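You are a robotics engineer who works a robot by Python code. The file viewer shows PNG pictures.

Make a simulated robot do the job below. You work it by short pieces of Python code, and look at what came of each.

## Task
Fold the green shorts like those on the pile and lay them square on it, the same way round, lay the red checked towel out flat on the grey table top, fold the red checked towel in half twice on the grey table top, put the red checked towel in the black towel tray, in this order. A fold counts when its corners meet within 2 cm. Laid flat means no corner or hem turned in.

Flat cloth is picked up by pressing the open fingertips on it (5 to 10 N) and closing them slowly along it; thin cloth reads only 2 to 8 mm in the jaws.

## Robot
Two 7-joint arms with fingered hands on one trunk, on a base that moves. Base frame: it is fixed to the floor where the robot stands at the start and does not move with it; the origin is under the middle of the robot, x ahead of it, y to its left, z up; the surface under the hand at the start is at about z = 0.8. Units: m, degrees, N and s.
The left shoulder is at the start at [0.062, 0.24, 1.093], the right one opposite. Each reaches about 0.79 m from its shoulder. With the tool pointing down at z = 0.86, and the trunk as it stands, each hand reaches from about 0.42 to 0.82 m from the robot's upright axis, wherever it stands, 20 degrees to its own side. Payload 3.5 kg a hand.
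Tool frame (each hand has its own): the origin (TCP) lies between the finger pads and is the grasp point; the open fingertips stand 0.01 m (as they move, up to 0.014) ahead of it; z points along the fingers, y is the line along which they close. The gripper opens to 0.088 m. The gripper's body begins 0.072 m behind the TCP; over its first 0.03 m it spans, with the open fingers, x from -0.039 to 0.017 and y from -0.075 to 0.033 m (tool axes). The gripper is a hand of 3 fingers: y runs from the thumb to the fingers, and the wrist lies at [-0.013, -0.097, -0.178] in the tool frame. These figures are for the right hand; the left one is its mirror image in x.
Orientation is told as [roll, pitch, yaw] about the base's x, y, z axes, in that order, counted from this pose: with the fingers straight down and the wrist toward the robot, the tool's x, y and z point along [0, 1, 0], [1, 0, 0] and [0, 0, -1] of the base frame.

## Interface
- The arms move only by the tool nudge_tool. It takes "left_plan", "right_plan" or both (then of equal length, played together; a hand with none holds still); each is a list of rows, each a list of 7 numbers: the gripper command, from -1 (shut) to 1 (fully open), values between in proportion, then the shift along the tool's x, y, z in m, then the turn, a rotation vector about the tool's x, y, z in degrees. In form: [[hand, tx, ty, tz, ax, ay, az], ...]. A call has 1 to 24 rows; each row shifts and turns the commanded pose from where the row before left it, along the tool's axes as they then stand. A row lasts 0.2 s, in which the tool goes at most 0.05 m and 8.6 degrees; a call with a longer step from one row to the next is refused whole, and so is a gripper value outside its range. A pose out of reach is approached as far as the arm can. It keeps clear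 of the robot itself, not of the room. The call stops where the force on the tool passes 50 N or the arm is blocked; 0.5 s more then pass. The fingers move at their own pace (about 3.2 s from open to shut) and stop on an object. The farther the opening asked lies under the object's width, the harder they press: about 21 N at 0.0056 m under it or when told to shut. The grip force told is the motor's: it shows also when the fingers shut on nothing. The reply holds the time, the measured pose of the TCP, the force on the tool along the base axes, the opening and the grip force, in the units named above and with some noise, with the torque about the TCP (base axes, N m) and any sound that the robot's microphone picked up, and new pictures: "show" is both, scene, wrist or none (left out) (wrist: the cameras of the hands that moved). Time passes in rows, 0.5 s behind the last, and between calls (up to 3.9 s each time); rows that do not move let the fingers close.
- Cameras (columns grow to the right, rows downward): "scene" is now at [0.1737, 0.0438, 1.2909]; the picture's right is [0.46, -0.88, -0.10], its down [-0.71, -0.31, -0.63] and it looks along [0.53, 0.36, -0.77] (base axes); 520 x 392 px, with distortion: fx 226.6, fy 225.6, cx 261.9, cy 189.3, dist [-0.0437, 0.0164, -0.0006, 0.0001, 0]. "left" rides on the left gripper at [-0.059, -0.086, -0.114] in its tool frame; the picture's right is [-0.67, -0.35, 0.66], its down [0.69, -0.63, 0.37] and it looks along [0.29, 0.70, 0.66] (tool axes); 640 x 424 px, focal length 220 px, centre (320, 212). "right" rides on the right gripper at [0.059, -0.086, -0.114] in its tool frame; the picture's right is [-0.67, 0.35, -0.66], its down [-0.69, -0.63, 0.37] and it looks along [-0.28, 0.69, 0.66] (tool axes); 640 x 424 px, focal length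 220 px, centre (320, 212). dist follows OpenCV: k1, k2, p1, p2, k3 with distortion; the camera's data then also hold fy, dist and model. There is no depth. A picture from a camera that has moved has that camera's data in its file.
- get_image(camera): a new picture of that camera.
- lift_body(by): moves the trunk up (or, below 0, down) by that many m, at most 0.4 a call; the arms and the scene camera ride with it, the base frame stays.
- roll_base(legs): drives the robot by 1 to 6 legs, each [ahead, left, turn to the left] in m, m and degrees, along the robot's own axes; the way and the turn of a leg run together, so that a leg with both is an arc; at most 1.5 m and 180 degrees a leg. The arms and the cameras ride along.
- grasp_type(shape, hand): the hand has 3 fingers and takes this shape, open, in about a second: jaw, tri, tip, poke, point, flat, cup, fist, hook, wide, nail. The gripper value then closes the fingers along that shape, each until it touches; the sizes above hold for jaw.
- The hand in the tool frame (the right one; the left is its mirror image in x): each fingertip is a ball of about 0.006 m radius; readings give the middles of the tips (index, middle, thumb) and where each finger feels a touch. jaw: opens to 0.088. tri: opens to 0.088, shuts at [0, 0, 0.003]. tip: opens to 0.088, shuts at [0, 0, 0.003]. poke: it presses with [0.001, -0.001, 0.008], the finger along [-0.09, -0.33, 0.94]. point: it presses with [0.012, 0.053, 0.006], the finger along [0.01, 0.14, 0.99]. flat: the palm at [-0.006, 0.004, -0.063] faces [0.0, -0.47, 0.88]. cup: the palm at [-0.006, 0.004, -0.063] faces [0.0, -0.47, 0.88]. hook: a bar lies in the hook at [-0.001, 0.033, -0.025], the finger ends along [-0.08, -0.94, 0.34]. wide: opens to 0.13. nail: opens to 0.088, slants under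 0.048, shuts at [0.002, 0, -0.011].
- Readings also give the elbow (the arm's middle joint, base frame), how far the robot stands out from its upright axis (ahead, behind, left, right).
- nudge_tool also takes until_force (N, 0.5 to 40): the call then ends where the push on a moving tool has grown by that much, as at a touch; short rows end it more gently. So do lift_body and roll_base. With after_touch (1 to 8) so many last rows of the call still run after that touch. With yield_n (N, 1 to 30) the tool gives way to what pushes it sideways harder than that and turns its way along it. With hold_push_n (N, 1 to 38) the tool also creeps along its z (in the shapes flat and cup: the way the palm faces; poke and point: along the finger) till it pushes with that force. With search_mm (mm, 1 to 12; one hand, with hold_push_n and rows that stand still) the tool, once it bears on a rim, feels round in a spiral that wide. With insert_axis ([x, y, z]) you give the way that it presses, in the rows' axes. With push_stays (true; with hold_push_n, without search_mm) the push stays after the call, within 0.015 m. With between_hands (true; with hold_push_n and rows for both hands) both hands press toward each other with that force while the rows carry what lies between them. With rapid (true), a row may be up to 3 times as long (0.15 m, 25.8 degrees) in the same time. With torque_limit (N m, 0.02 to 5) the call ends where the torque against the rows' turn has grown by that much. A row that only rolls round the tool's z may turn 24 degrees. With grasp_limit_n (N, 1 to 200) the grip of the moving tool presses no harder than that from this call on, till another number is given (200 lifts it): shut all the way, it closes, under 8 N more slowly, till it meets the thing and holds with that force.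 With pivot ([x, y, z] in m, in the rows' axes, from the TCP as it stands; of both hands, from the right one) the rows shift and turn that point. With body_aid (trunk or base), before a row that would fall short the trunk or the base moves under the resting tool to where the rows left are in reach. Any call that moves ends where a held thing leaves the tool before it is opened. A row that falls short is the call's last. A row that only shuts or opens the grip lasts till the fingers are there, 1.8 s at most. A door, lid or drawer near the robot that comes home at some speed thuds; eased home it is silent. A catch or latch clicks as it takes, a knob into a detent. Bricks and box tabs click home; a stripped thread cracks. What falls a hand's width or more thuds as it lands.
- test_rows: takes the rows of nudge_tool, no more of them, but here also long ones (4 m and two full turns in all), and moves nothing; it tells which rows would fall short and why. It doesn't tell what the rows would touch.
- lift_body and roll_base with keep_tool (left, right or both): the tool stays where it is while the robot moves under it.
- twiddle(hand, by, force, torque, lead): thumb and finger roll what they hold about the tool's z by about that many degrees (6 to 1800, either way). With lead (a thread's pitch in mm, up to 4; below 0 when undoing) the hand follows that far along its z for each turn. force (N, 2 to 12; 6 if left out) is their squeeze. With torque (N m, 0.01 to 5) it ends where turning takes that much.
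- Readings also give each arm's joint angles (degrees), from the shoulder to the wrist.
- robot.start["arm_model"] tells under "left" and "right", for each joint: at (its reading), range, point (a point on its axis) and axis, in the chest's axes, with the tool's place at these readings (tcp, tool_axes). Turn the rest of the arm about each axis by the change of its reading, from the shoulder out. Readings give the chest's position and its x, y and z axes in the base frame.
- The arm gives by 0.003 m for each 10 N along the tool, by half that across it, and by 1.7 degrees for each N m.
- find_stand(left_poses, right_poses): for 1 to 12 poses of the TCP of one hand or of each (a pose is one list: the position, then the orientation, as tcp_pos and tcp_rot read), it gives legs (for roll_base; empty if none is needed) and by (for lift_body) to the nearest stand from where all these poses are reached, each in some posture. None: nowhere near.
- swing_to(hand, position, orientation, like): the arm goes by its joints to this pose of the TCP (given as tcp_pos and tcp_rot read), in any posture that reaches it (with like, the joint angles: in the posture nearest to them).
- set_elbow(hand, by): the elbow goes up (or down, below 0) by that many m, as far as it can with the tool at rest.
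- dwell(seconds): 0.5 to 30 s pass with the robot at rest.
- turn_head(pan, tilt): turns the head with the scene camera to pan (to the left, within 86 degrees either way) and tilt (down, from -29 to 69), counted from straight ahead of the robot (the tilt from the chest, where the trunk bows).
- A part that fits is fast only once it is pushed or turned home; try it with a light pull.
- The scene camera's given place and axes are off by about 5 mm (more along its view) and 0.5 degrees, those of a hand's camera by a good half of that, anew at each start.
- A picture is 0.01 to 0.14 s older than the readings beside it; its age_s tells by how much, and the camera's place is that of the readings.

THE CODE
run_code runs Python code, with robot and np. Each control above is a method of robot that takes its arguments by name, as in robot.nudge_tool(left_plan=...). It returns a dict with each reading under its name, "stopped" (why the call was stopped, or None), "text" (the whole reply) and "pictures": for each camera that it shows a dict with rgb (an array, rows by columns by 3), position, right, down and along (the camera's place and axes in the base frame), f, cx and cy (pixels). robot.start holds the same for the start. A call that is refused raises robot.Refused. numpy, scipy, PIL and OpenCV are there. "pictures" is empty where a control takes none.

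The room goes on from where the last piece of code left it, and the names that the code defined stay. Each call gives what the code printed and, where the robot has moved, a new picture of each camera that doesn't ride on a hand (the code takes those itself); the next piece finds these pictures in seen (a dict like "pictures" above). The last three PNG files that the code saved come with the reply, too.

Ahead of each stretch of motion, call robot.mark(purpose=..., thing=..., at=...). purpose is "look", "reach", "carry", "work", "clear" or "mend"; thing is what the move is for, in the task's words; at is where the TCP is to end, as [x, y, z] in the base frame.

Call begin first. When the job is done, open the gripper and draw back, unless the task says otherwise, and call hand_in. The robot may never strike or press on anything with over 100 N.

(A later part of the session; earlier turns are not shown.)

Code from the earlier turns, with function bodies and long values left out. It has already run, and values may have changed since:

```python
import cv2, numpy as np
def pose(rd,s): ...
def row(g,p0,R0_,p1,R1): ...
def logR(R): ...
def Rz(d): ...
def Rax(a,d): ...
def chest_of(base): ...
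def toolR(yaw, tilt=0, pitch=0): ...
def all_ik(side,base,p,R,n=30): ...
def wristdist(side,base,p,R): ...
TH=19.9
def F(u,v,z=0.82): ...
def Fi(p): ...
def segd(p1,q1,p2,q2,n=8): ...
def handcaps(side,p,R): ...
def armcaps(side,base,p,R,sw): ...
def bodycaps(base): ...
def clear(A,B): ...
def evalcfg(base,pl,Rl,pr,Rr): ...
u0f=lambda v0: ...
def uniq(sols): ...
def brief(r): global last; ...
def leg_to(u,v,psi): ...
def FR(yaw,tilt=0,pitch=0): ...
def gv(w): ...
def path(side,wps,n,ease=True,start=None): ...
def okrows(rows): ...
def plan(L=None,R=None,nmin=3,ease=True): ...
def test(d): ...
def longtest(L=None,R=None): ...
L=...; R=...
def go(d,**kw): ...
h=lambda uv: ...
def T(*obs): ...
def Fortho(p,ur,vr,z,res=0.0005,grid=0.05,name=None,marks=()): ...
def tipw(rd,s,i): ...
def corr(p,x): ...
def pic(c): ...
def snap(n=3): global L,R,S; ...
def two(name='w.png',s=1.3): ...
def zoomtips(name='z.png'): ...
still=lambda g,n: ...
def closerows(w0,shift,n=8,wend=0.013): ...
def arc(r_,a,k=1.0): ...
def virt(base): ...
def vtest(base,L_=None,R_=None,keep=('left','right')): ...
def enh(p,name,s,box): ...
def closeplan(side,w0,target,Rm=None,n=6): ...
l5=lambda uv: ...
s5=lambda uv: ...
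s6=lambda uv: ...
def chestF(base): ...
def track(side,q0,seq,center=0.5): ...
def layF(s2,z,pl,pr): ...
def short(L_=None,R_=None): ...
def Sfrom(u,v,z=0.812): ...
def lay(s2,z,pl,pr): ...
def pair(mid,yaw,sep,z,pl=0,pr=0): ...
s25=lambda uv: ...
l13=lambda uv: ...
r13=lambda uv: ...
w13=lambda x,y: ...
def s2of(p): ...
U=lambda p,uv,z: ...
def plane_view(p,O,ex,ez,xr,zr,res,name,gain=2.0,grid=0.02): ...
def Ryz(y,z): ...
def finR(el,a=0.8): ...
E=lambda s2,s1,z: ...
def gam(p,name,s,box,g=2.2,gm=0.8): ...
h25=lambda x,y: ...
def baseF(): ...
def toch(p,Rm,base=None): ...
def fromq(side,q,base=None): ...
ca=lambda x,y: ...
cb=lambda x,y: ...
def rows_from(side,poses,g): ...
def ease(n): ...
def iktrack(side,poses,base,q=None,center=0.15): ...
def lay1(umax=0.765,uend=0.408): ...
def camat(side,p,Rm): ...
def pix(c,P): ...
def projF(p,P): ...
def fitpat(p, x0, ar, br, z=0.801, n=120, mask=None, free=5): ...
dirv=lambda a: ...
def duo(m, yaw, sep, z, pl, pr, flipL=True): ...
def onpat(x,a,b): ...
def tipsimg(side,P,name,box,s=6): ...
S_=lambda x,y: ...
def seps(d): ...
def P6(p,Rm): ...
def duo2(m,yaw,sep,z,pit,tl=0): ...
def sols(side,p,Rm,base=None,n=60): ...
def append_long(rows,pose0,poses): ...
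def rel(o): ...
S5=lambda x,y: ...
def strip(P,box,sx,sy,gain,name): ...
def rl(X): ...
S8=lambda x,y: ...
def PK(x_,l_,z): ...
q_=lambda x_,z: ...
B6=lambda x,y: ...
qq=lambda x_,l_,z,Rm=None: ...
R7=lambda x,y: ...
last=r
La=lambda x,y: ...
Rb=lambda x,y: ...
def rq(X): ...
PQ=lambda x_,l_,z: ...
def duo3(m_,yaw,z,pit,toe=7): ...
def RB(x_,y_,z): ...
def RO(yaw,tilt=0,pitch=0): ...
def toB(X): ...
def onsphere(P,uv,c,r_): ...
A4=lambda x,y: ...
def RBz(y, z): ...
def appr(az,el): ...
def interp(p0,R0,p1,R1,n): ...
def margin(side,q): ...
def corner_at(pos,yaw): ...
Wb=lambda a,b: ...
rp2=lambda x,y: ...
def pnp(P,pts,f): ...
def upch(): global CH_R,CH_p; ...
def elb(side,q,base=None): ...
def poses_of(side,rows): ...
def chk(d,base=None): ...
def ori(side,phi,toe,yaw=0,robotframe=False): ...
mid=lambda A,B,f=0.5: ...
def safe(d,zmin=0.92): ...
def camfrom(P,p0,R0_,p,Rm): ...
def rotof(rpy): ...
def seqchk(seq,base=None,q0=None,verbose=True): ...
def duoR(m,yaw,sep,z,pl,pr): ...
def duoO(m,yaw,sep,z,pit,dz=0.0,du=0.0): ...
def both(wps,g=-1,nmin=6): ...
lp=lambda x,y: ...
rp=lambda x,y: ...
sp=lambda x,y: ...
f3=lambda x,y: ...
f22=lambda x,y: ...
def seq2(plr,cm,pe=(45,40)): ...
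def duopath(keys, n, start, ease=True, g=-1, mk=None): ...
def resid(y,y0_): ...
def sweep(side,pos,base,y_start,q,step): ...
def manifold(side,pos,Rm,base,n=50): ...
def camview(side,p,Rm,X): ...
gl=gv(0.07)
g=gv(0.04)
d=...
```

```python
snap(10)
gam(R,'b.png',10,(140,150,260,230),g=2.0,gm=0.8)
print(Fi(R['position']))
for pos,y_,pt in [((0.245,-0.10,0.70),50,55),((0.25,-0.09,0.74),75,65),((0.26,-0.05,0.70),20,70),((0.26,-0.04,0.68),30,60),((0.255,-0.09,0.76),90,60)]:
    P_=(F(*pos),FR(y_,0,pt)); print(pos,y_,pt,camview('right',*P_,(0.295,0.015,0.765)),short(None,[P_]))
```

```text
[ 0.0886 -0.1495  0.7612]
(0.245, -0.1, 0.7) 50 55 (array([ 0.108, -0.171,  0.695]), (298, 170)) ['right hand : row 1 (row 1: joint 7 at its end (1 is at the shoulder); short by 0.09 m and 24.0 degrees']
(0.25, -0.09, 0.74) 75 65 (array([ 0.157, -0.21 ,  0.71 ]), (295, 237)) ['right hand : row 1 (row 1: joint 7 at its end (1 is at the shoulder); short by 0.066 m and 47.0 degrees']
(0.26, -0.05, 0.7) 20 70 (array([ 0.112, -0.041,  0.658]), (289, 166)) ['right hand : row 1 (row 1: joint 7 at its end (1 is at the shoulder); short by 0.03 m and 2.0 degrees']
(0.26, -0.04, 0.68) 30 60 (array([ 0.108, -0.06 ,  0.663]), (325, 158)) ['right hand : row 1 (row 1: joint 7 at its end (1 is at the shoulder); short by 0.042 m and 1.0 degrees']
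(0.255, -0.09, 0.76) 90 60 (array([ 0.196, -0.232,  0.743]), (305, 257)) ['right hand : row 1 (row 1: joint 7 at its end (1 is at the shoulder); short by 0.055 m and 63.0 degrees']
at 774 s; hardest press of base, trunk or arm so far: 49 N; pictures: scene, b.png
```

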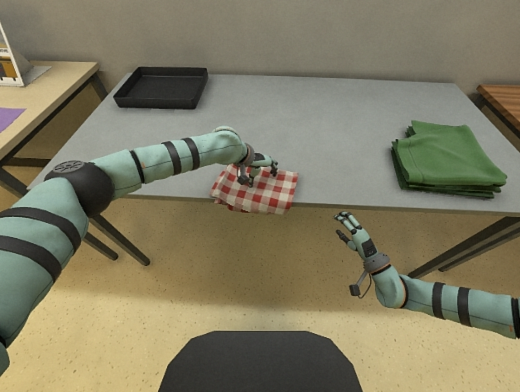

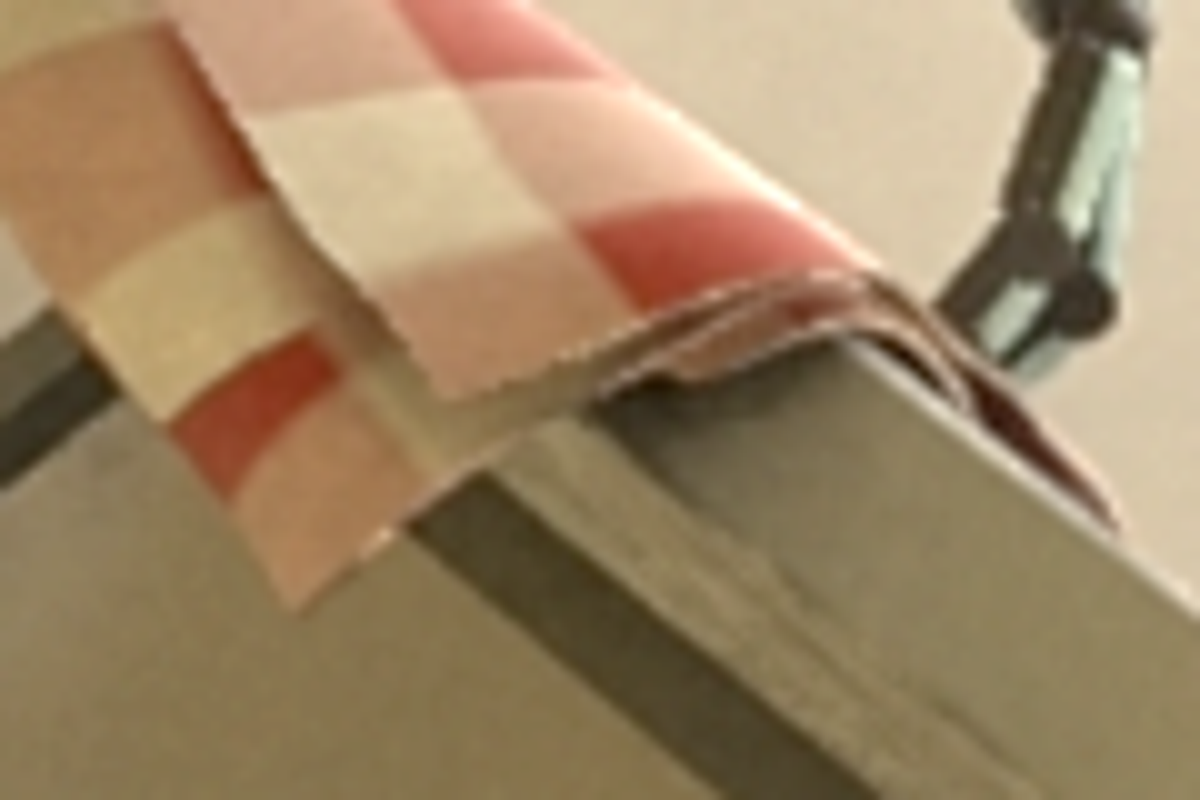

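```python
gam(S,'a.png',16,(250,180,310,225),g=1.7)
gam(R,'b.png',4,(0,30,280,230),g=2.0,gm=0.8)
```

```text
at 774 s; hardest press of base, trunk or arm so far: 49 N; pictures: a.png, b.png
```

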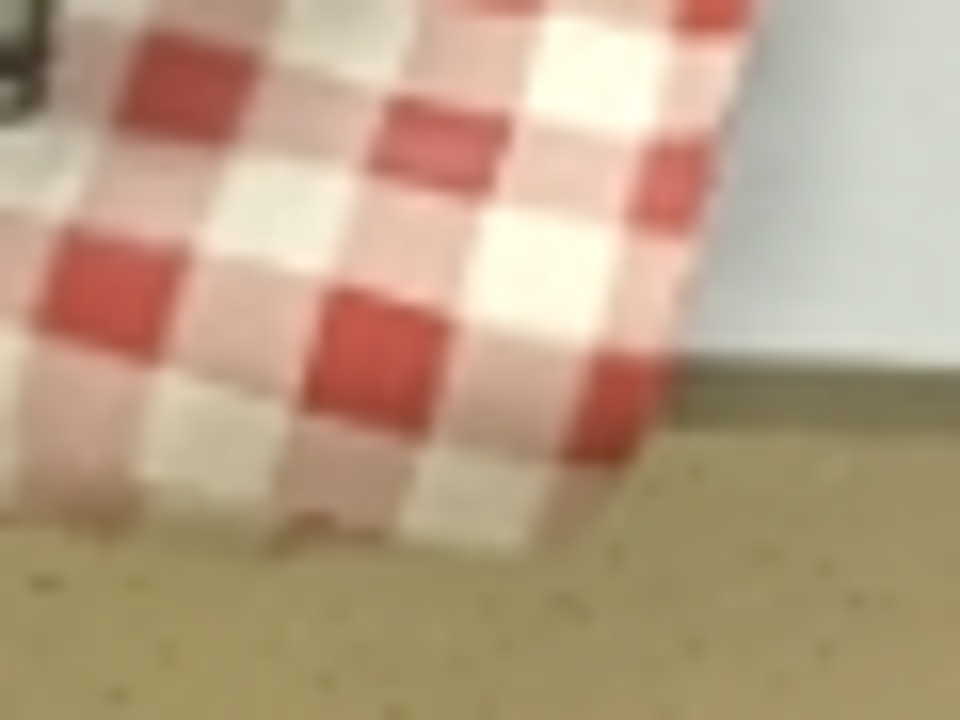

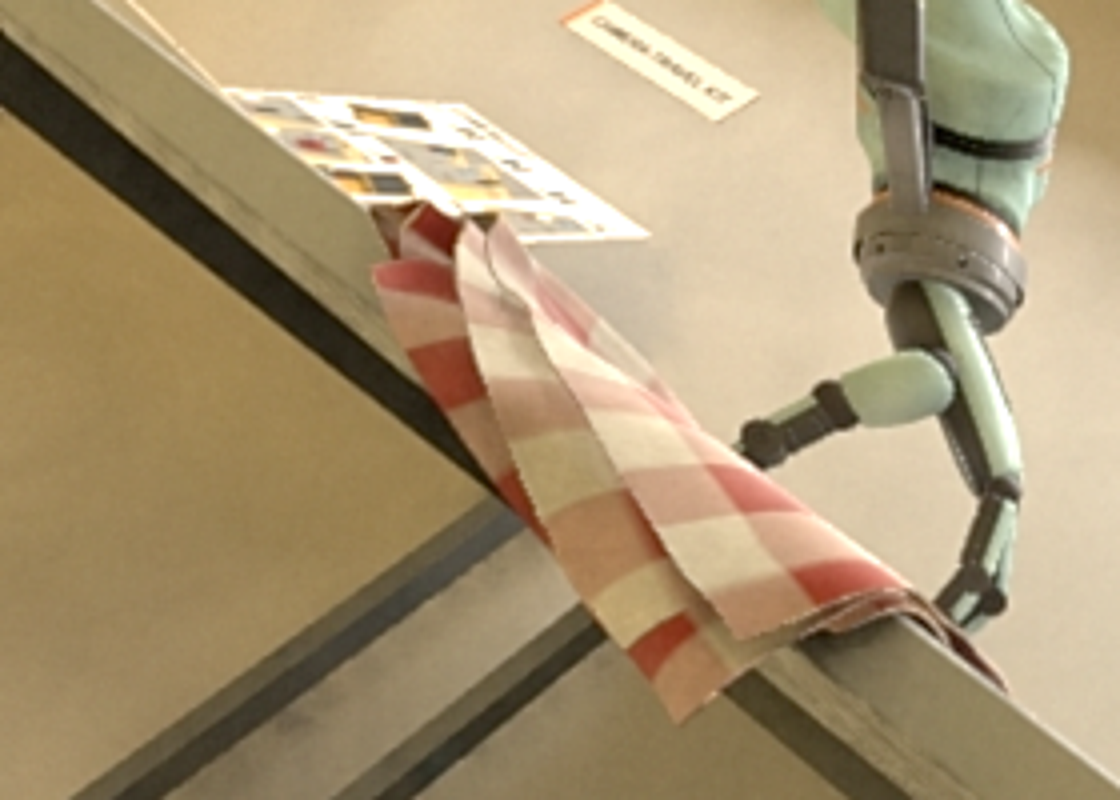

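```python
fr=lambda x,y:(140+x/10-.45,150+y/10-.45); fs=lambda x,y:(250+x/16-.47,180+y/16-.47)
for nm,r_,s_ in [('T1 corner',(445,400),(570,550)),('T1 -9,6.78',(378,282),(528,552)),('T1 -9,6',(575,228),(562,460)),('T1 hem,6',(645,315),(628,462)),('T1 hem,5',(850,262),(675,358)),('T1 -8,6',(460,82),(425,440)),('T1 -8,6.78',(255,118),(395,535))]:
    print(nm,T((R,fr(*r_)),(S,fs(*s_))))
def rayF(P,uv):
    a=Fi(P['position']); d_=P['along']+P['right']*(uv[0]-P['cx'])/P['f']+P['down']*(uv[1]-P['cy'])/P['f']; d_=Rz(-TH)@d_; return a,d_/np.linalg.norm(d_)
def atu(P,uv,u):
    a,d_=rayF(P,uv); return (a+d_*(u-a[0])/d_[0]).round(4)
for nm,q in [('B2 corner',(298,610)),('T2 corner',(172,425)),('B1 hinge',(680,382)),('edge top',(835,340)),('edge top2',(1190,620))]:
    print(nm,[atu(R,fr(*q),u) for u in (0.275,0.295,0.313)])
print('slab bottom',atu(R,fr(590,420),0.313),atu(R,fr(480,470),0.313))
print([U(S,fs(x,y),0.799) for x,y in [(700,358),(950,372)]])
```

```text
T1 corner (array([0.2947, 0.0033, 0.7653]), [0.0017, 0.0017])
T1 -9,6.78 (array([0.2902, 0.0129, 0.7703]), [0.0003, 0.0003])
T1 -9,6 (array([0.2984, 0.0083, 0.7876]), [0.0008, 0.0008])
T1 hem,6 (array([ 0.2993, -0.004 ,  0.7853]), [0.0009, 0.0009])
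T1 hem,5 (array([ 0.3084, -0.0104,  0.8048]), [0.0019, 0.0019])
T1 -8,6 (array([0.3006, 0.0328, 0.7921]), [0.0002, 0.0002])
T1 -8,6.78 (array([0.2914, 0.0374, 0.775 ]), [0.0005, 0.0005])
B2 corner [array([ 0.275 , -0.0191,  0.7447]), array([ 0.295 , -0.0051,  0.7429]), array([0.313 , 0.0075, 0.7413])]
T2 corner [array([0.275 , 0.0025, 0.7494]), array([0.295 , 0.0188, 0.7481]), array([0.313 , 0.0335, 0.747 ])]
B1 hinge [array([ 0.275 , -0.0272,  0.7795]), array([ 0.295 , -0.0141,  0.7815]), array([ 0.313 , -0.0023,  0.7833])]
edge top [array([ 0.275 , -0.0345,  0.7911]), array([ 0.295 , -0.0222,  0.7943]), array([ 0.313 , -0.0111,  0.7972])]
edge top2 [array([ 0.275 , -0.0777,  0.7911]), array([ 0.295 , -0.0699,  0.7943]), array([ 0.313 , -0.063 ,  0.7972])]
slab bottom [0.313  0.0015 0.7742] [0.313  0.0057 0.7632]
[array([ 0.3136, -0.0176,  0.799 ]), array([ 0.3101, -0.0628,  0.799 ])]
at 774 s; hardest press of base, trunk or arm so far: 49 N; pictures: none, as the robot has not moved
```

```python
p,Rm=pose(last,'left'); z0=p[2]
d=plan(L=[(1,F(0.405,0.075,z0),FR(-85,0,0.8),gl)],nmin=8)
if safe(d,0.9):
    go(d,hold_push_n=6); snap(8)
    gam(R,'b.png',5,(40,70,260,230),g=2.0,gm=0.8); Fortho(S,(0.2,0.56),(-0.10,0.30),0.805,res=0.0005,name='c.png',grid=0.02)
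```

```text
left 8 ikerr 0.0 margin 30.0 elbow z over table 9 min 1.04 end q [75, 13, -51, 32, 115, -74, -46]
SAFE
L F [0.4044 0.0746 0.8123] rot [-0.3, -0.7, -65.1] f [-0.3, -0.3, 5.0] w 0.0686 gf 0.8 q [76.7, 16.7, -60.1, 36.2, 121.7, -70.0, -45.0]
R F [ 0.2457 -0.1382  0.7862] rot [0.7, -63.2, 45.8] f [1.5, -1.3, -2.0] w 0.0404 gf 0.1 q [27.2, 61.1, -75.5, 98.5, -81.1, -69.9, 172.0]
base F [-0.2008  0.0857] -0.6 chest [-0.2039, 0.0129, 1.1468] head [-0.1, 44.0] t 776.0 stopped None
  >> left joints allow a turn about the tool's z of: [0.0, -140.0]
  >> hardest press of base, trunk or arm so far: 49 N
  >> stops so far: 1
at 776 s; hardest press of base, trunk or arm so far: 49 N; pictures: scene, b.png, c.png
```

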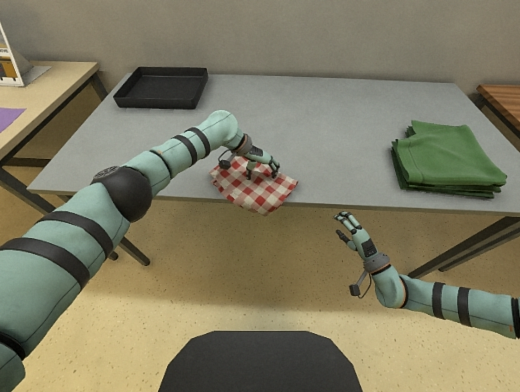

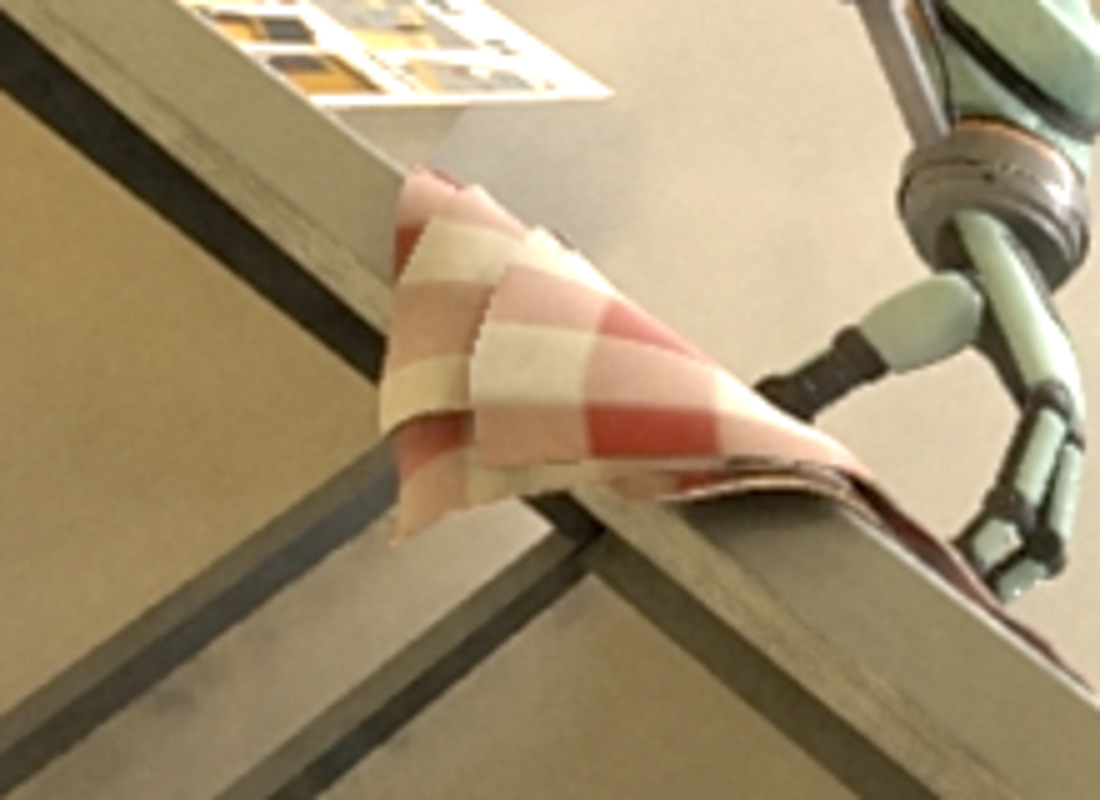

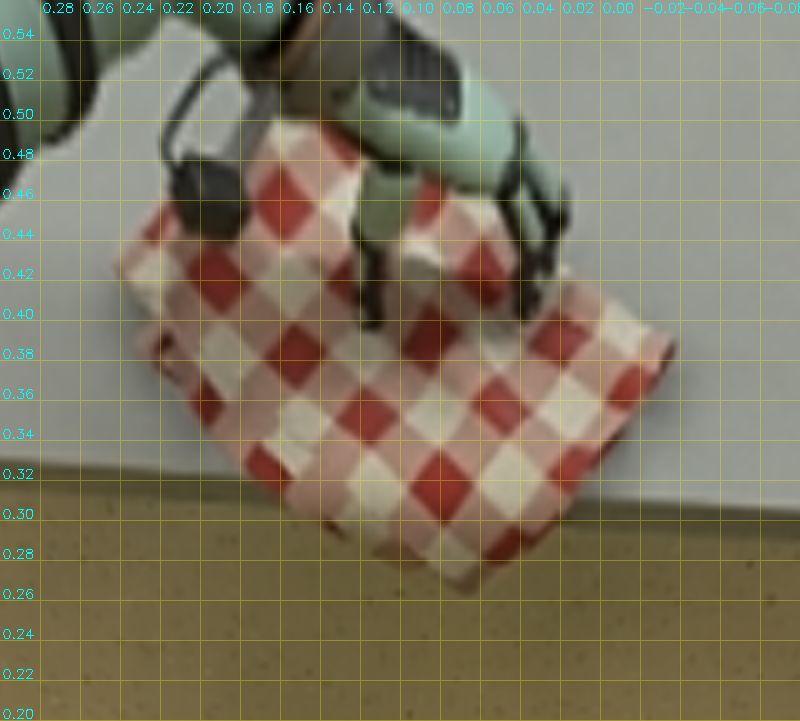

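```python
snap(10)
gam(R,'b.png',11,(105,125,215,195),g=2.0,gm=0.8); gam(S,'a.png',16,(232,180,292,222),g=1.7)
```

```text
at 776 s; hardest press of base, trunk or arm so far: 49 N; pictures: b.png, a.png
```

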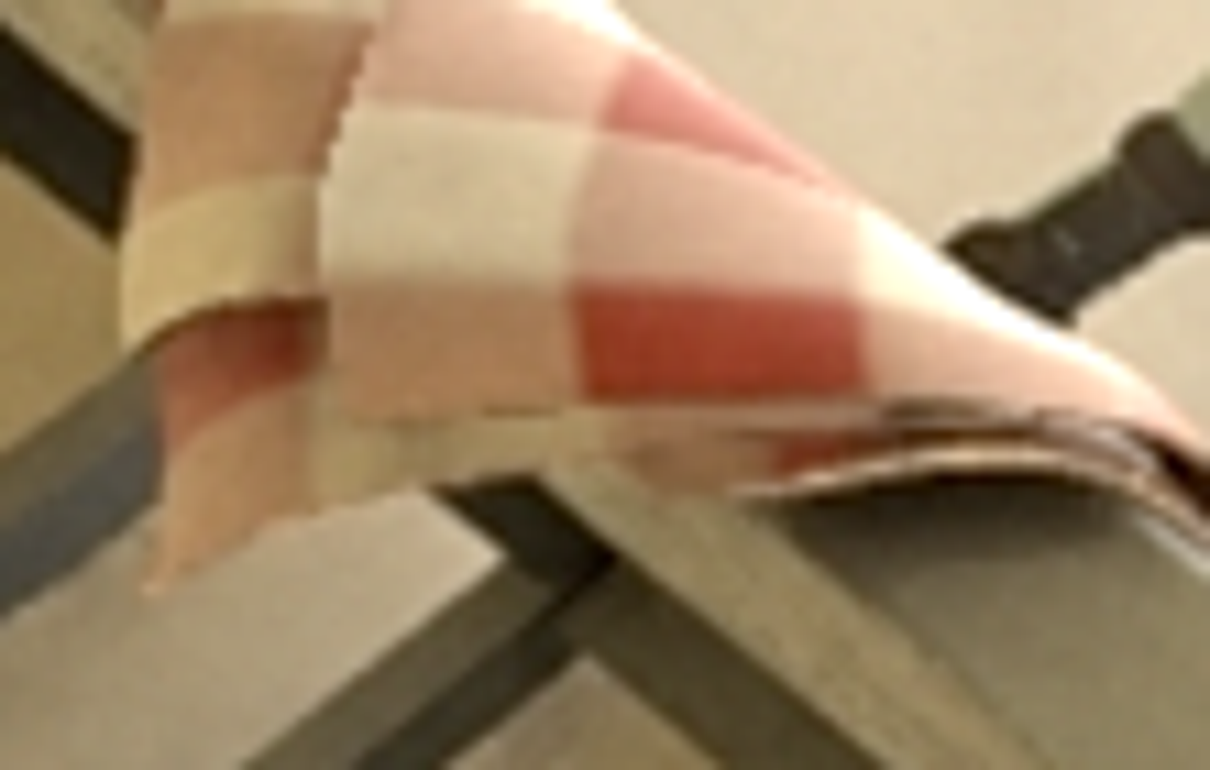

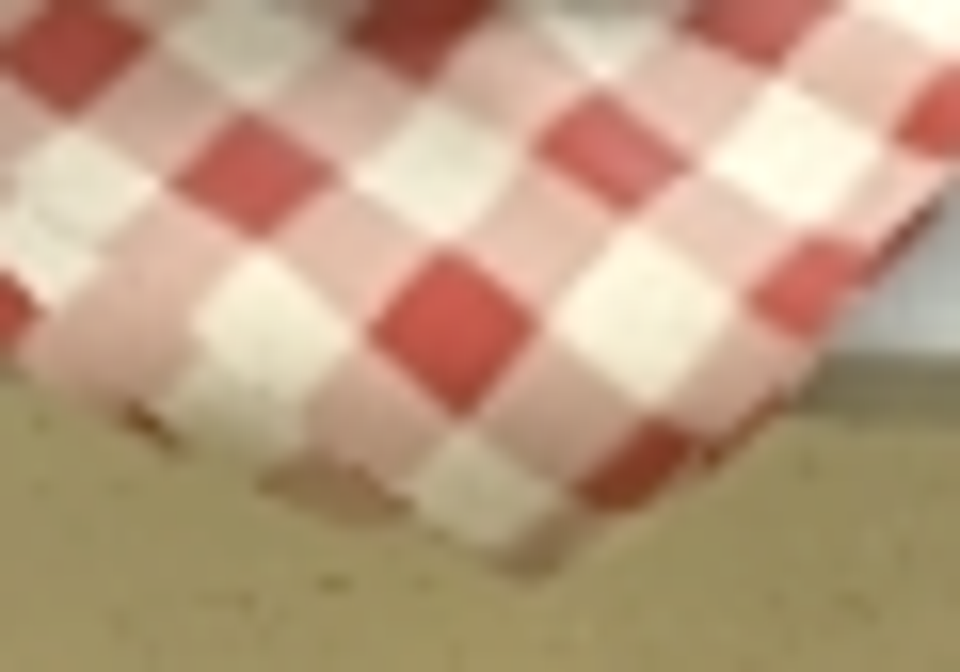

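```python
fr=lambda x,y:(105+x/11-.45,125+y/11-.45); fs=lambda x,y:(232+x/16-.47,180+y/16-.47)
for nm,r_,s_ in [('T1 corner',(345,420),(525,582)),('T1 -9,6.78',(330,278),(480,555)),('T1 -9,6',(570,285),(572,495)),('T1 hem,6',(585,402),(615,520)),('T1 hem,5',(872,398),(702,440)),('T1 -9,5',(855,295),(655,410)),('T1 -8,6',(597,130),(462,422)),('T1 -8,6.78',(358,100),(400,490))]:
    print(nm,T((R,fr(*r_)),(S,fs(*s_))))
for nm,q in [('B2 corner',(148,592)),('T2 corner',(125,345)),('B1 hinge',(620,470)),('B1 -5',(760,490)),('B1 at edge',(1130,490))]:
    print(nm,[atu(R,fr(*q),u) for u in (0.28,0.29,0.30,0.315)])
```

```text
T1 corner (array([0.2956, 0.0643, 0.7553]), [0.003, 0.003])
T1 -9,6.78 (array([0.2943, 0.074 , 0.7649]), [0.0012, 0.0012])
T1 -9,6 (array([0.2971, 0.0582, 0.7789]), [0.0004, 0.0004])
T1 hem,6 (array([0.2976, 0.0491, 0.771 ]), [0.0009, 0.0009])
T1 hem,5 (array([0.3032, 0.034 , 0.7888]), [0.0004, 0.0004])
T1 -9,5 (array([0.304 , 0.0437, 0.7962]), [0.0008, 0.0008])
T1 -8,6 (array([0.3042, 0.0781, 0.793 ]), [0.0003, 0.0003])
T1 -8,6.78 (array([0.2975, 0.0898, 0.7801]), [0.0007, 0.0007])
B2 corner [array([0.28  , 0.0427, 0.737 ]), array([0.29  , 0.0527, 0.7357]), array([0.3   , 0.0628, 0.7344]), array([0.315 , 0.0778, 0.7325])]
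T2 corner [array([0.28  , 0.0638, 0.7502]), array([0.29  , 0.075 , 0.7496]), array([0.3   , 0.0861, 0.7491]), array([0.315 , 0.1029, 0.7482])]
B1 hinge [array([0.28  , 0.0239, 0.768 ]), array([0.29  , 0.0329, 0.7683]), array([0.3   , 0.042 , 0.7687]), array([0.315 , 0.0556, 0.7692])]
B1 -5 [array([0.28  , 0.0138, 0.774 ]), array([0.29  , 0.0223, 0.7747]), array([0.3   , 0.0308, 0.7753]), array([0.315 , 0.0436, 0.7763])]
B1 at edge [array([ 0.28  , -0.0094,  0.7935]), array([ 0.29  , -0.002 ,  0.7952]), array([0.3   , 0.0053, 0.7969]), array([0.315 , 0.0163, 0.7994])]
at 776 s; hardest press of base, trunk or arm so far: 49 N; pictures: none, as the robot has not moved
```

```python
p,Rm=pose(last,'left'); z0=p[2]
d=plan(L=[(1,F(0.373,0.075,z0),FR(-85,0,0.8),gl)],nmin=5)
if safe(d,0.9):
    go(d,hold_push_n=6); snap(8)
    gam(R,'b.png',6,(70,90,250,230),g=2.0,gm=0.8); Fortho(S,(0.2,0.56),(-0.10,0.30),0.805,res=0.0005,name='c.png',grid=0.02)
```

```text
left 5 ikerr 0.0 margin 34.0 elbow z over table 9 min 1.028 end q [70, 21, -55, 53, 110, -70, -35]
SAFE
L F [0.3731 0.0752 0.8116] rot [0.0, -1.0, -65.1] f [1.7, 1.5, 4.3] w 0.0622 gf 0.6 q [72.5, 24.7, -63.0, 55.8, 115.9, -64.5, -35.3]
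R F [ 0.2459 -0.138   0.7861] rot [0.7, -63.2, 45.8] f [1.6, -1.1, -1.9] w 0.0404 gf 0.1 q [27.2, 61.2, -75.5, 98.5, -81.1, -69.9, 172.1]
base F [-0.2008  0.0857] -0.6 chest [-0.2036, 0.0136, 1.1468] head [-0.1, 44.0] t 777.6 stopped None
  >> left joints allow a turn about the tool's z of: [20.0, -160.0]
  >> hardest press of base, trunk or arm so far: 49 N
  >> stops so far: 1
at 778 s; hardest press of base, trunk or arm so far: 49 N; pictures: scene, b.png, c.png
```

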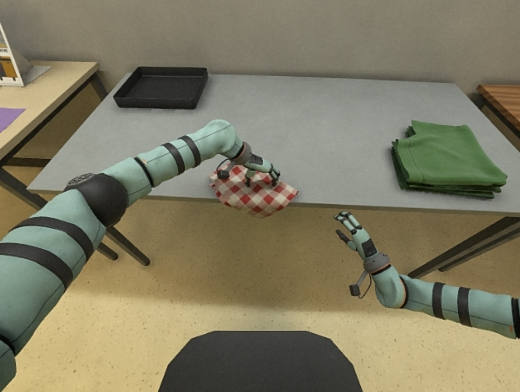

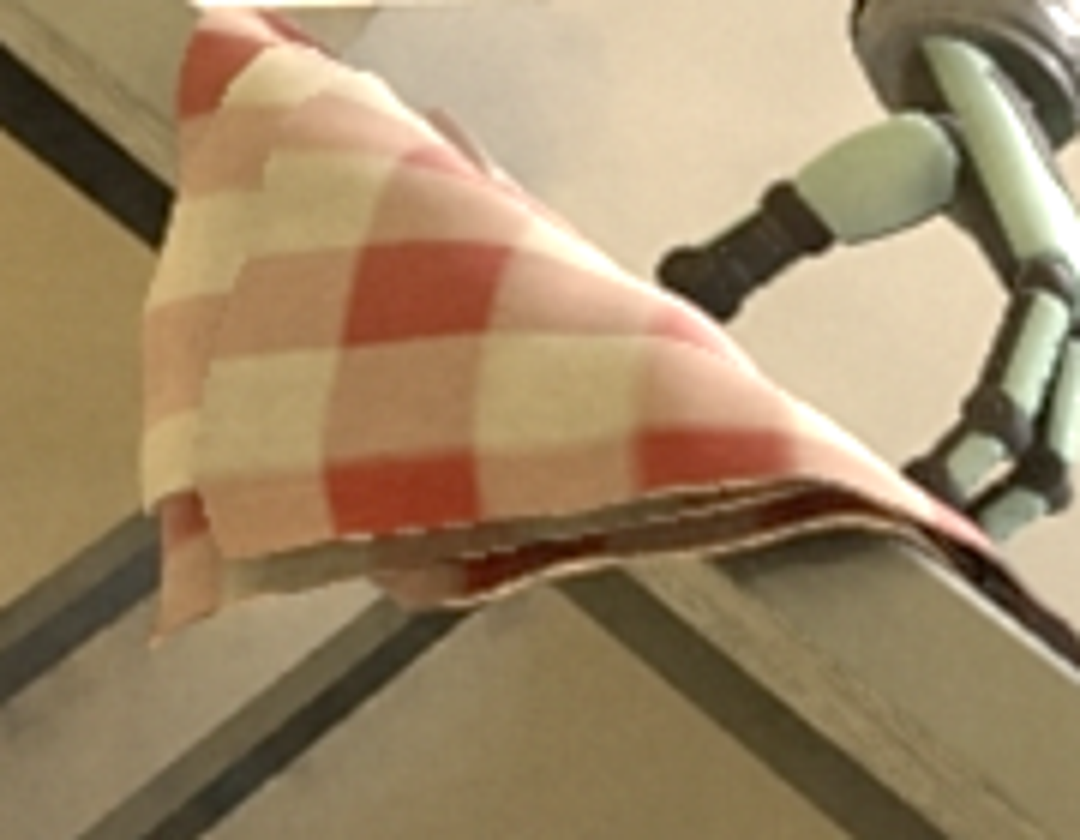

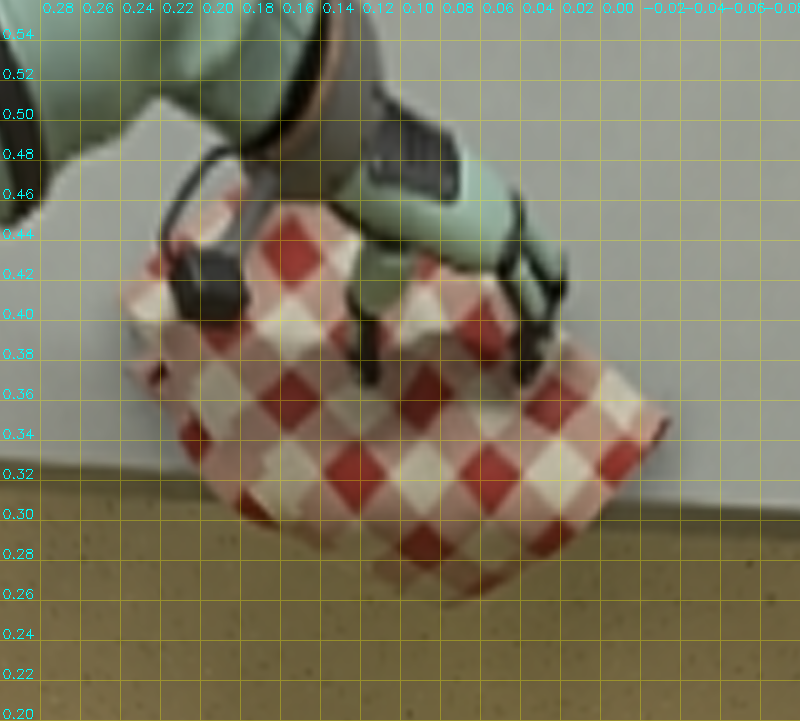

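```python
fr=lambda x,y:(70+x/6-.42,90+y/6-.42)
for nm,q in [('B1 hinge',(385,585)),('B2 corner',(155,642)),('T1 corner',(228,558))]:
    print(nm,[atu(R,fr(*q),u) for u in (0.30,0.31,0.32)])
print('apron',U(R,fr(625,570),0.774),U(R,fr(900,820),0.774))
Rr=FR(12,0,65); g=gv(0.02); offr=Rr@np.array([-0.002,0.016,0.003])
p1=F(0.3035,0.069,0.779)-offr
d=plan(R=[(0.7,p1+F(-0.035,-0.012,0),FR(14,0,65),g),(1,p1,Rr,g)],nmin=10)
print(Fi(p1)); ok=safe(d,0.9)
```

```text
B1 hinge [array([0.3   , 0.0436, 0.7376]), array([0.31  , 0.0527, 0.7365]), array([0.32  , 0.0619, 0.7354])]
B2 corner [array([0.3   , 0.0617, 0.7093]), array([0.31  , 0.0717, 0.7069]), array([0.32  , 0.0817, 0.7044])]
T1 corner [array([0.3   , 0.0661, 0.7253]), array([0.31  , 0.0764, 0.7236]), array([0.32  , 0.0866, 0.7219])]
apron [1.314 0.816 0.774] [-5.6356 -2.8527  0.774 ]
[0.2938 0.069  0.7658]
right 10 ikerr 0.0001 margin 6.0 elbow z over table 9 min 0.864 end q [26, 17, -63, 78, -75, -67, 139]
SAFE
at 778 s; hardest press of base, trunk or arm so far: 49 N; pictures: scene
```

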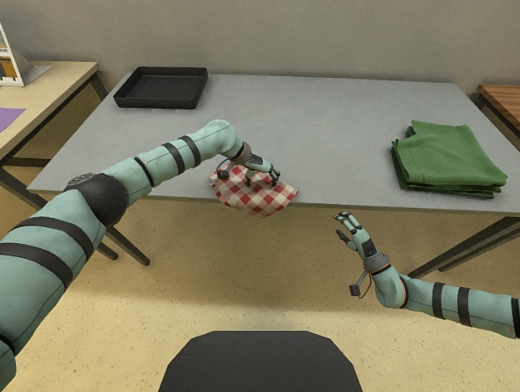

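```python
go(d); snap(6)
tipsimg('right',R,'a.png',(160,120,480,400),3); gam(S,'b.png',10,(220,170,310,240),g=1.7)
```

```text
L F [0.3727 0.0757 0.8114] rot [0.4, -1.0, -65.2] f [1.4, 2.0, 6.7] w 0.0596 gf 0.4 q [72.3, 24.7, -63.1, 56.1, 115.4, -64.0, -35.4]
R F [0.2944 0.0691 0.7654] rot [0.3, -65.0, 31.5] f [1.1, -0.6, -1.3] w 0.0188 gf 0.0 q [30.2, 19.2, -69.3, 79.2, -67.2, -73.5, 140.7]
base F [-0.2008  0.0857] -0.6 chest [-0.2043, 0.0144, 1.1478] head [-0.1, 44.0] t 781.2 stopped None
  >> right joints allow a turn about the tool's z of: [60.0, -170.0]
  >> hardest press of base, trunk or arm so far: 49 N
  >> stops so far: 1
at 781 s; hardest press of base, trunk or arm so far: 49 N; pictures: scene, a.png, b.png
```

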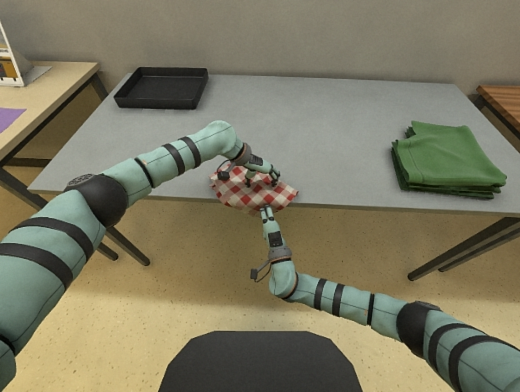

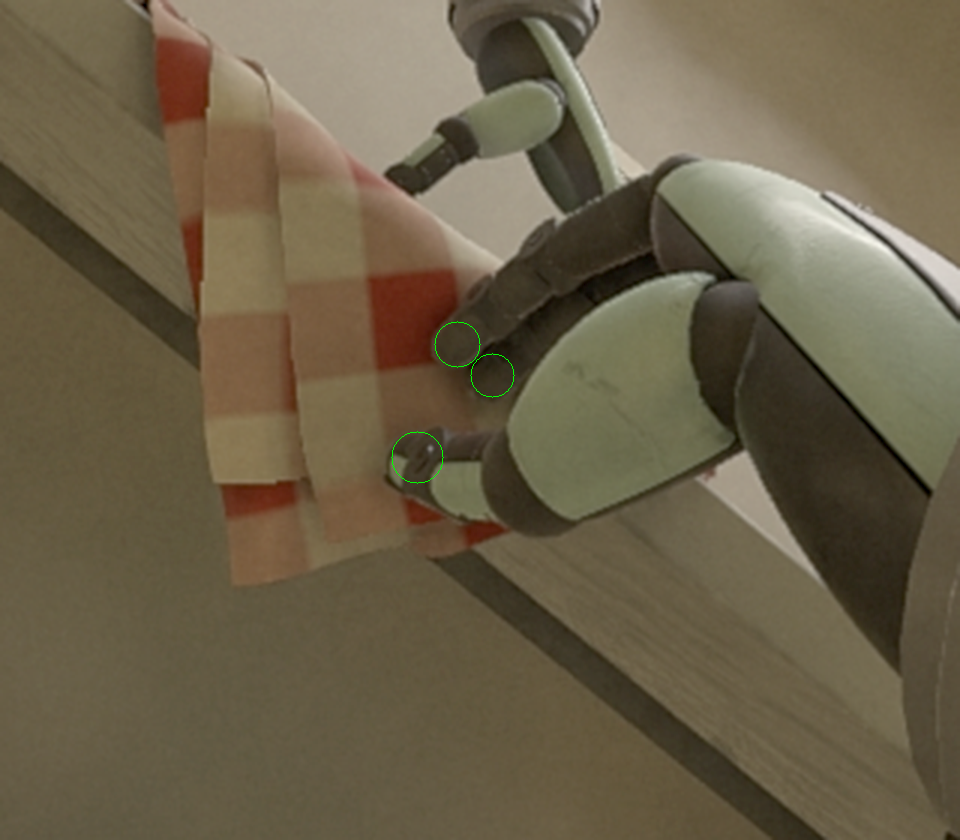

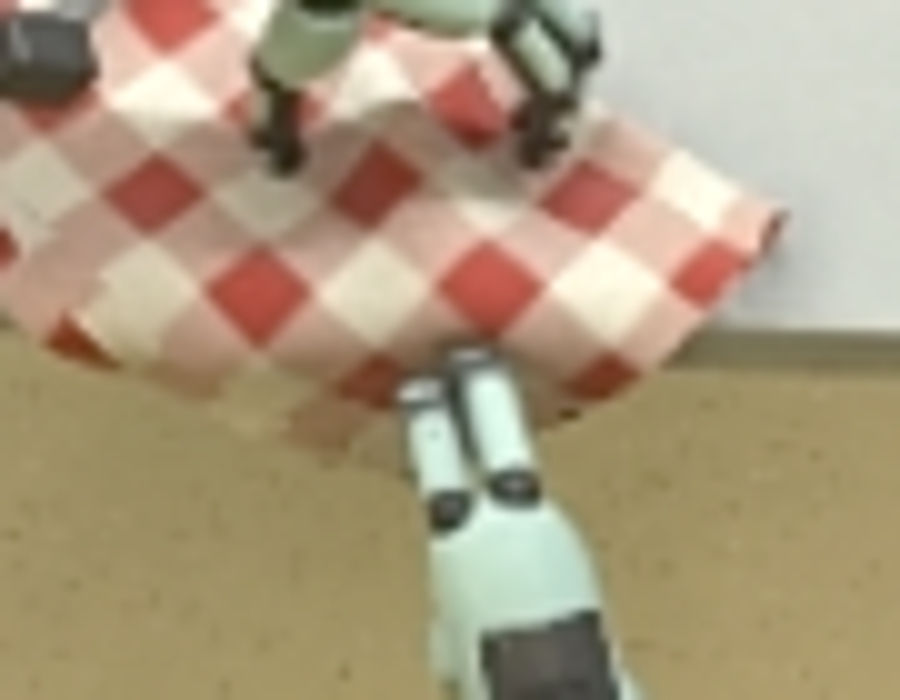

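```python
pr,Rr=pose(last,'right')
go({'right_plan':[row(g,pr,Rr,pr+F(0.0035,0,0),Rr)]})
p,Rm=pose(last,'left'); z0=p[2]
d=plan(L=[(1,F(0.410,0.075,z0),FR(-82,0,0.8),gl)],nmin=9)
if safe(d,0.9):
    go(d,hold_push_n=6); snap(6)
    gam(R,'a.png',4,(180,130,420,340),g=2.0,gm=0.9); gam(S,'b.png',10,(220,160,310,230),g=1.7)
```

```text
L F [0.3727 0.0757 0.8114] rot [0.4, -1.0, -65.2] f [1.3, 2.0, 6.5] w 0.0592 gf 1.0 q [72.3, 24.7, -63.1, 56.1, 115.4, -64.1, -35.4]
R F [0.2972 0.0691 0.765 ] rot [0.3, -65.0, 31.5] f [0.8, -1.9, -1.5] w 0.0188 gf 0.0 q [30.5, 19.0, -69.2, 78.6, -67.3, -73.3, 140.9]
base F [-0.2008  0.0857] -0.6 chest [-0.2044, 0.0144, 1.1478] head [-0.1, 44.0] t 781.9 stopped None
  >> right joints allow a turn about the tool's z of: [60.0, -170.0]
  >> hardest press of base, trunk or arm so far: 49 N
  >> stops so far: 1
left 9 ikerr 0.0 margin 30.0 elbow z over table 9 min 1.034 end q [74, 13, -46, 32, 109, -73, -44]
SAFE
L F [0.4092 0.0747 0.812 ] rot [-0.4, -0.9, -61.8] f [-4.2, 1.2, 7.0] w 0.0512 gf 0.1 q [76.4, 16.1, -59.2, 35.4, 119.5, -68.0, -43.1]
R F [0.2968 0.069  0.7653] rot [0.2, -65.0, 31.6] f [-0.1, -1.5, -1.5] w 0.0188 gf 0.0 q [30.5, 18.9, -69.1, 78.4, -67.3, -73.3, 141.0]
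base F [-0.2008  0.0857] -0.6 chest [-0.2056, 0.0138, 1.1479] head [-0.1, 44.0] t 784.2 stopped None
  >> left joints allow a turn about the tool's z of: [0.0, -130.0]
  >> hardest press of base, trunk or arm so far: 49 N
  >> stops so far: 1
at 785 s; hardest press of base, trunk or arm so far: 49 N; pictures: scene, a.png, b.png
```

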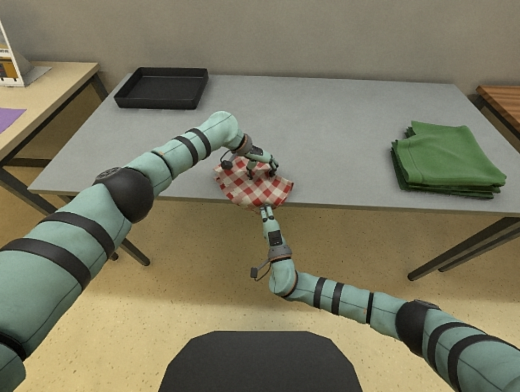

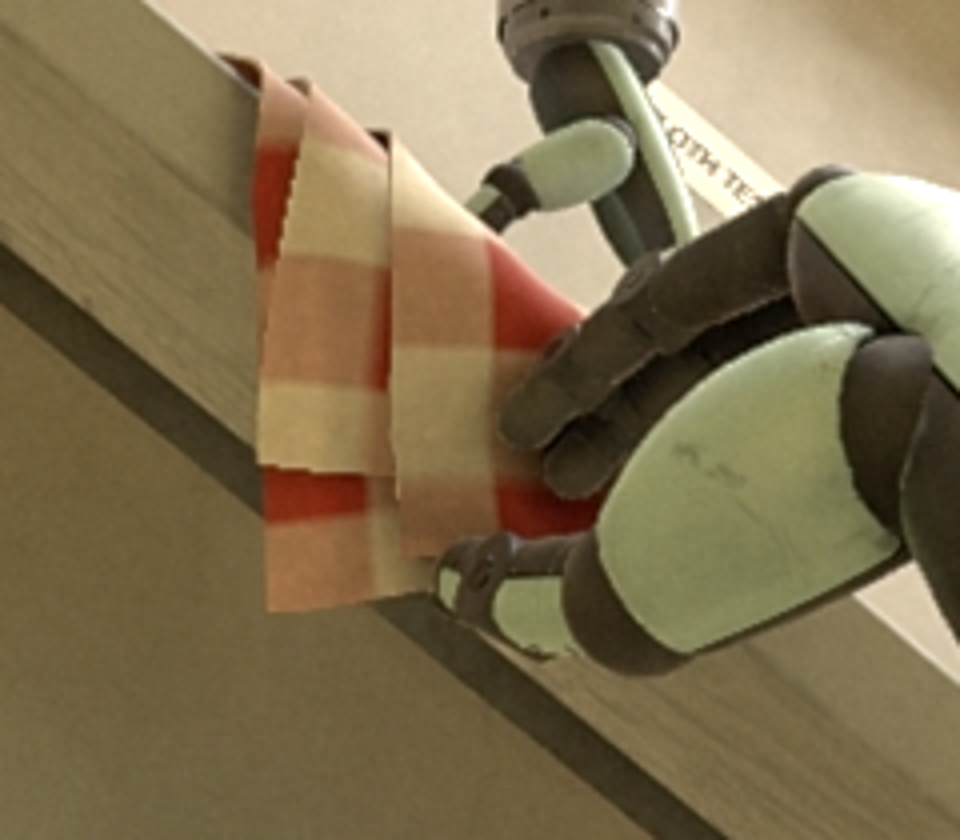

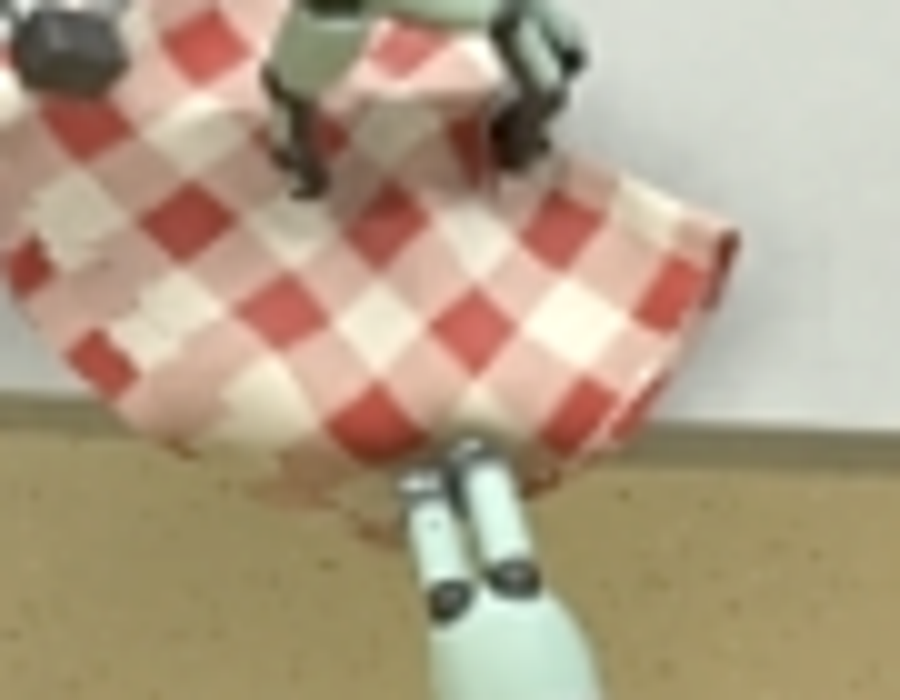

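```python
fr=lambda x,y:(180+x/4-.38,130+y/4-.38)
for nm,q in [('B2 corner',(268,612)),('T1 corner',(403,557)),('T2 corner',(258,463)),('edge top',(220,57)),('slab bottom',(60,45))]:
    print(nm,[atu(R,fr(*q),u) for u in (0.31,0.315,0.32,0.327)])
gam(R,'a.png',9,(240,230,360,310),g=2.2,gm=0.8); gam(L,'b.png',1.5,(0,0,640,424),g=1.6,gm=1.0)
print([l for l in last['text'].split('\n') if 'fingertips' in l or 'touch' in l])
```

```text
B2 corner [array([0.31  , 0.0888, 0.7231]), array([0.315 , 0.0886, 0.7227]), array([0.32  , 0.0883, 0.7223]), array([0.327 , 0.0879, 0.7218])]
T1 corner [array([0.31  , 0.0766, 0.7442]), array([0.315 , 0.0759, 0.7445]), array([0.32  , 0.0753, 0.7448]), array([0.327 , 0.0744, 0.7451])]
T2 corner [array([0.31  , 0.1073, 0.7408]), array([0.315 , 0.1076, 0.741 ]), array([0.32  , 0.1079, 0.7411]), array([0.327 , 0.1083, 0.7414])]
edge top [array([0.31  , 0.1648, 0.7934]), array([0.315 , 0.1668, 0.7952]), array([0.32  , 0.1688, 0.7969]), array([0.327 , 0.1717, 0.7993])]
slab bottom [array([0.31  , 0.1847, 0.7748]), array([0.315 , 0.1873, 0.776 ]), array([0.32  , 0.1899, 0.7771]), array([0.327 , 0.1936, 0.7788])]
['left_fingertips: [[-0.0046, 0.0301, 0.0025], [0.0085, 0.0295, 0.0038], [-0.0044, -0.0333, 0.0032]]', 'right_fingertips: [[0.0042, 0.0158, 0.0029], [-0.0089, 0.0163, 0.0042], [-0.0003, -0.0173, 0.0034]]']
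at 785 s; hardest press of base, trunk or arm so far: 49 N; pictures: a.png, b.png
```

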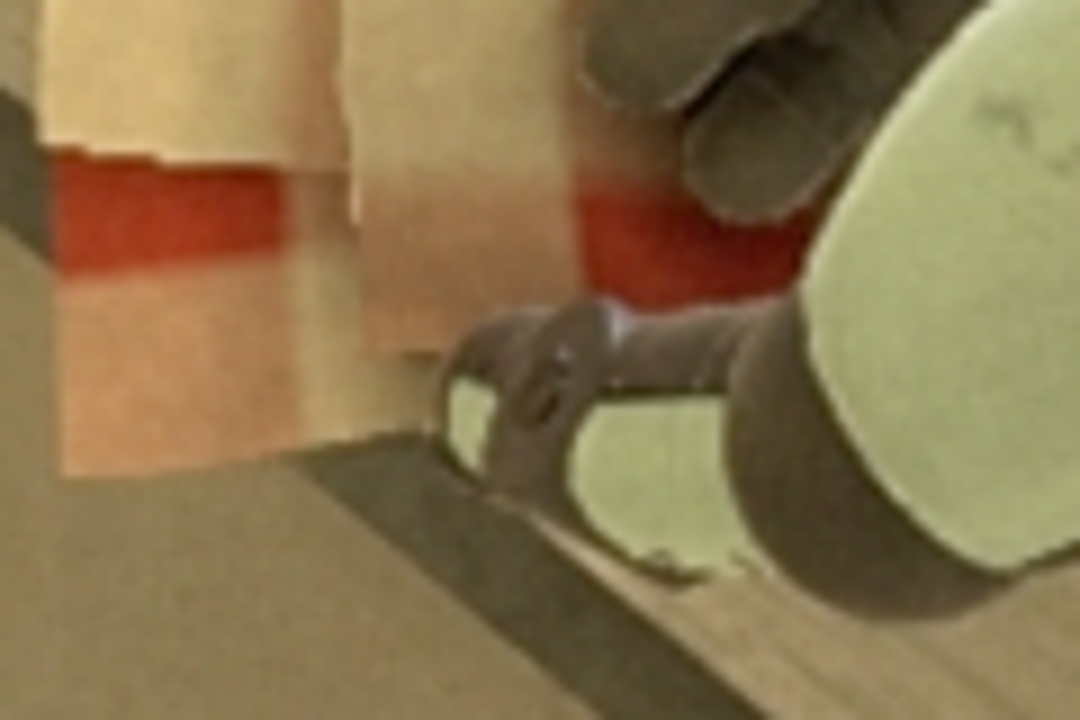

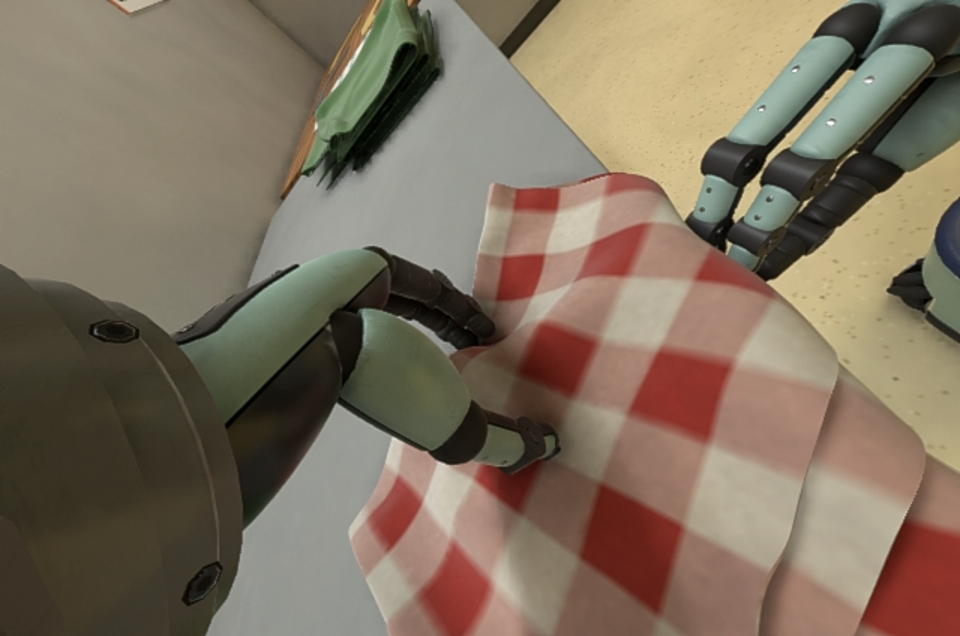

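```python
pr,Rr=pose(last,'right')
go({'right_plan':[row(g,pr,Rr,pr+F(-0.003,0,0),Rr)]+still(g,2)}); snap(6)
gam(R,'a.png',4,(180,130,420,340),g=2.0,gm=0.9); gam(S,'b.png',10,(220,160,310,230),g=1.7)
```

```text
L F [0.4097 0.0747 0.812 ] rot [-0.3, -0.8, -61.9] f [-2.9, 1.6, 7.2] w 0.0512 gf 0.0 q [76.5, 16.1, -59.3, 35.4, 119.4, -68.1, -43.1]
R F [0.2943 0.0688 0.7655] rot [0.3, -65.0, 31.5] f [1.1, -1.0, -2.8] w 0.0202 gf 0.1 q [30.2, 19.1, -69.2, 79.1, -67.3, -73.4, 140.7]
base F [-0.2008  0.0857] -0.6 chest [-0.2051, 0.0139, 1.1478] head [-0.1, 44.0] t 785.5 stopped None
  >> left_mean force: [-2.98, 1.61, 7.14]
  >> right_mean force: [1.14, -1.1, -2.77]
  >> right joints allow a turn about the tool's z of: [60.0, -170.0]
  >> hardest press of base, trunk or arm so far: 49 N
  >> stops so far: 1
at 786 s; hardest press of base, trunk or arm so far: 49 N; pictures: scene, a.png, b.png
```

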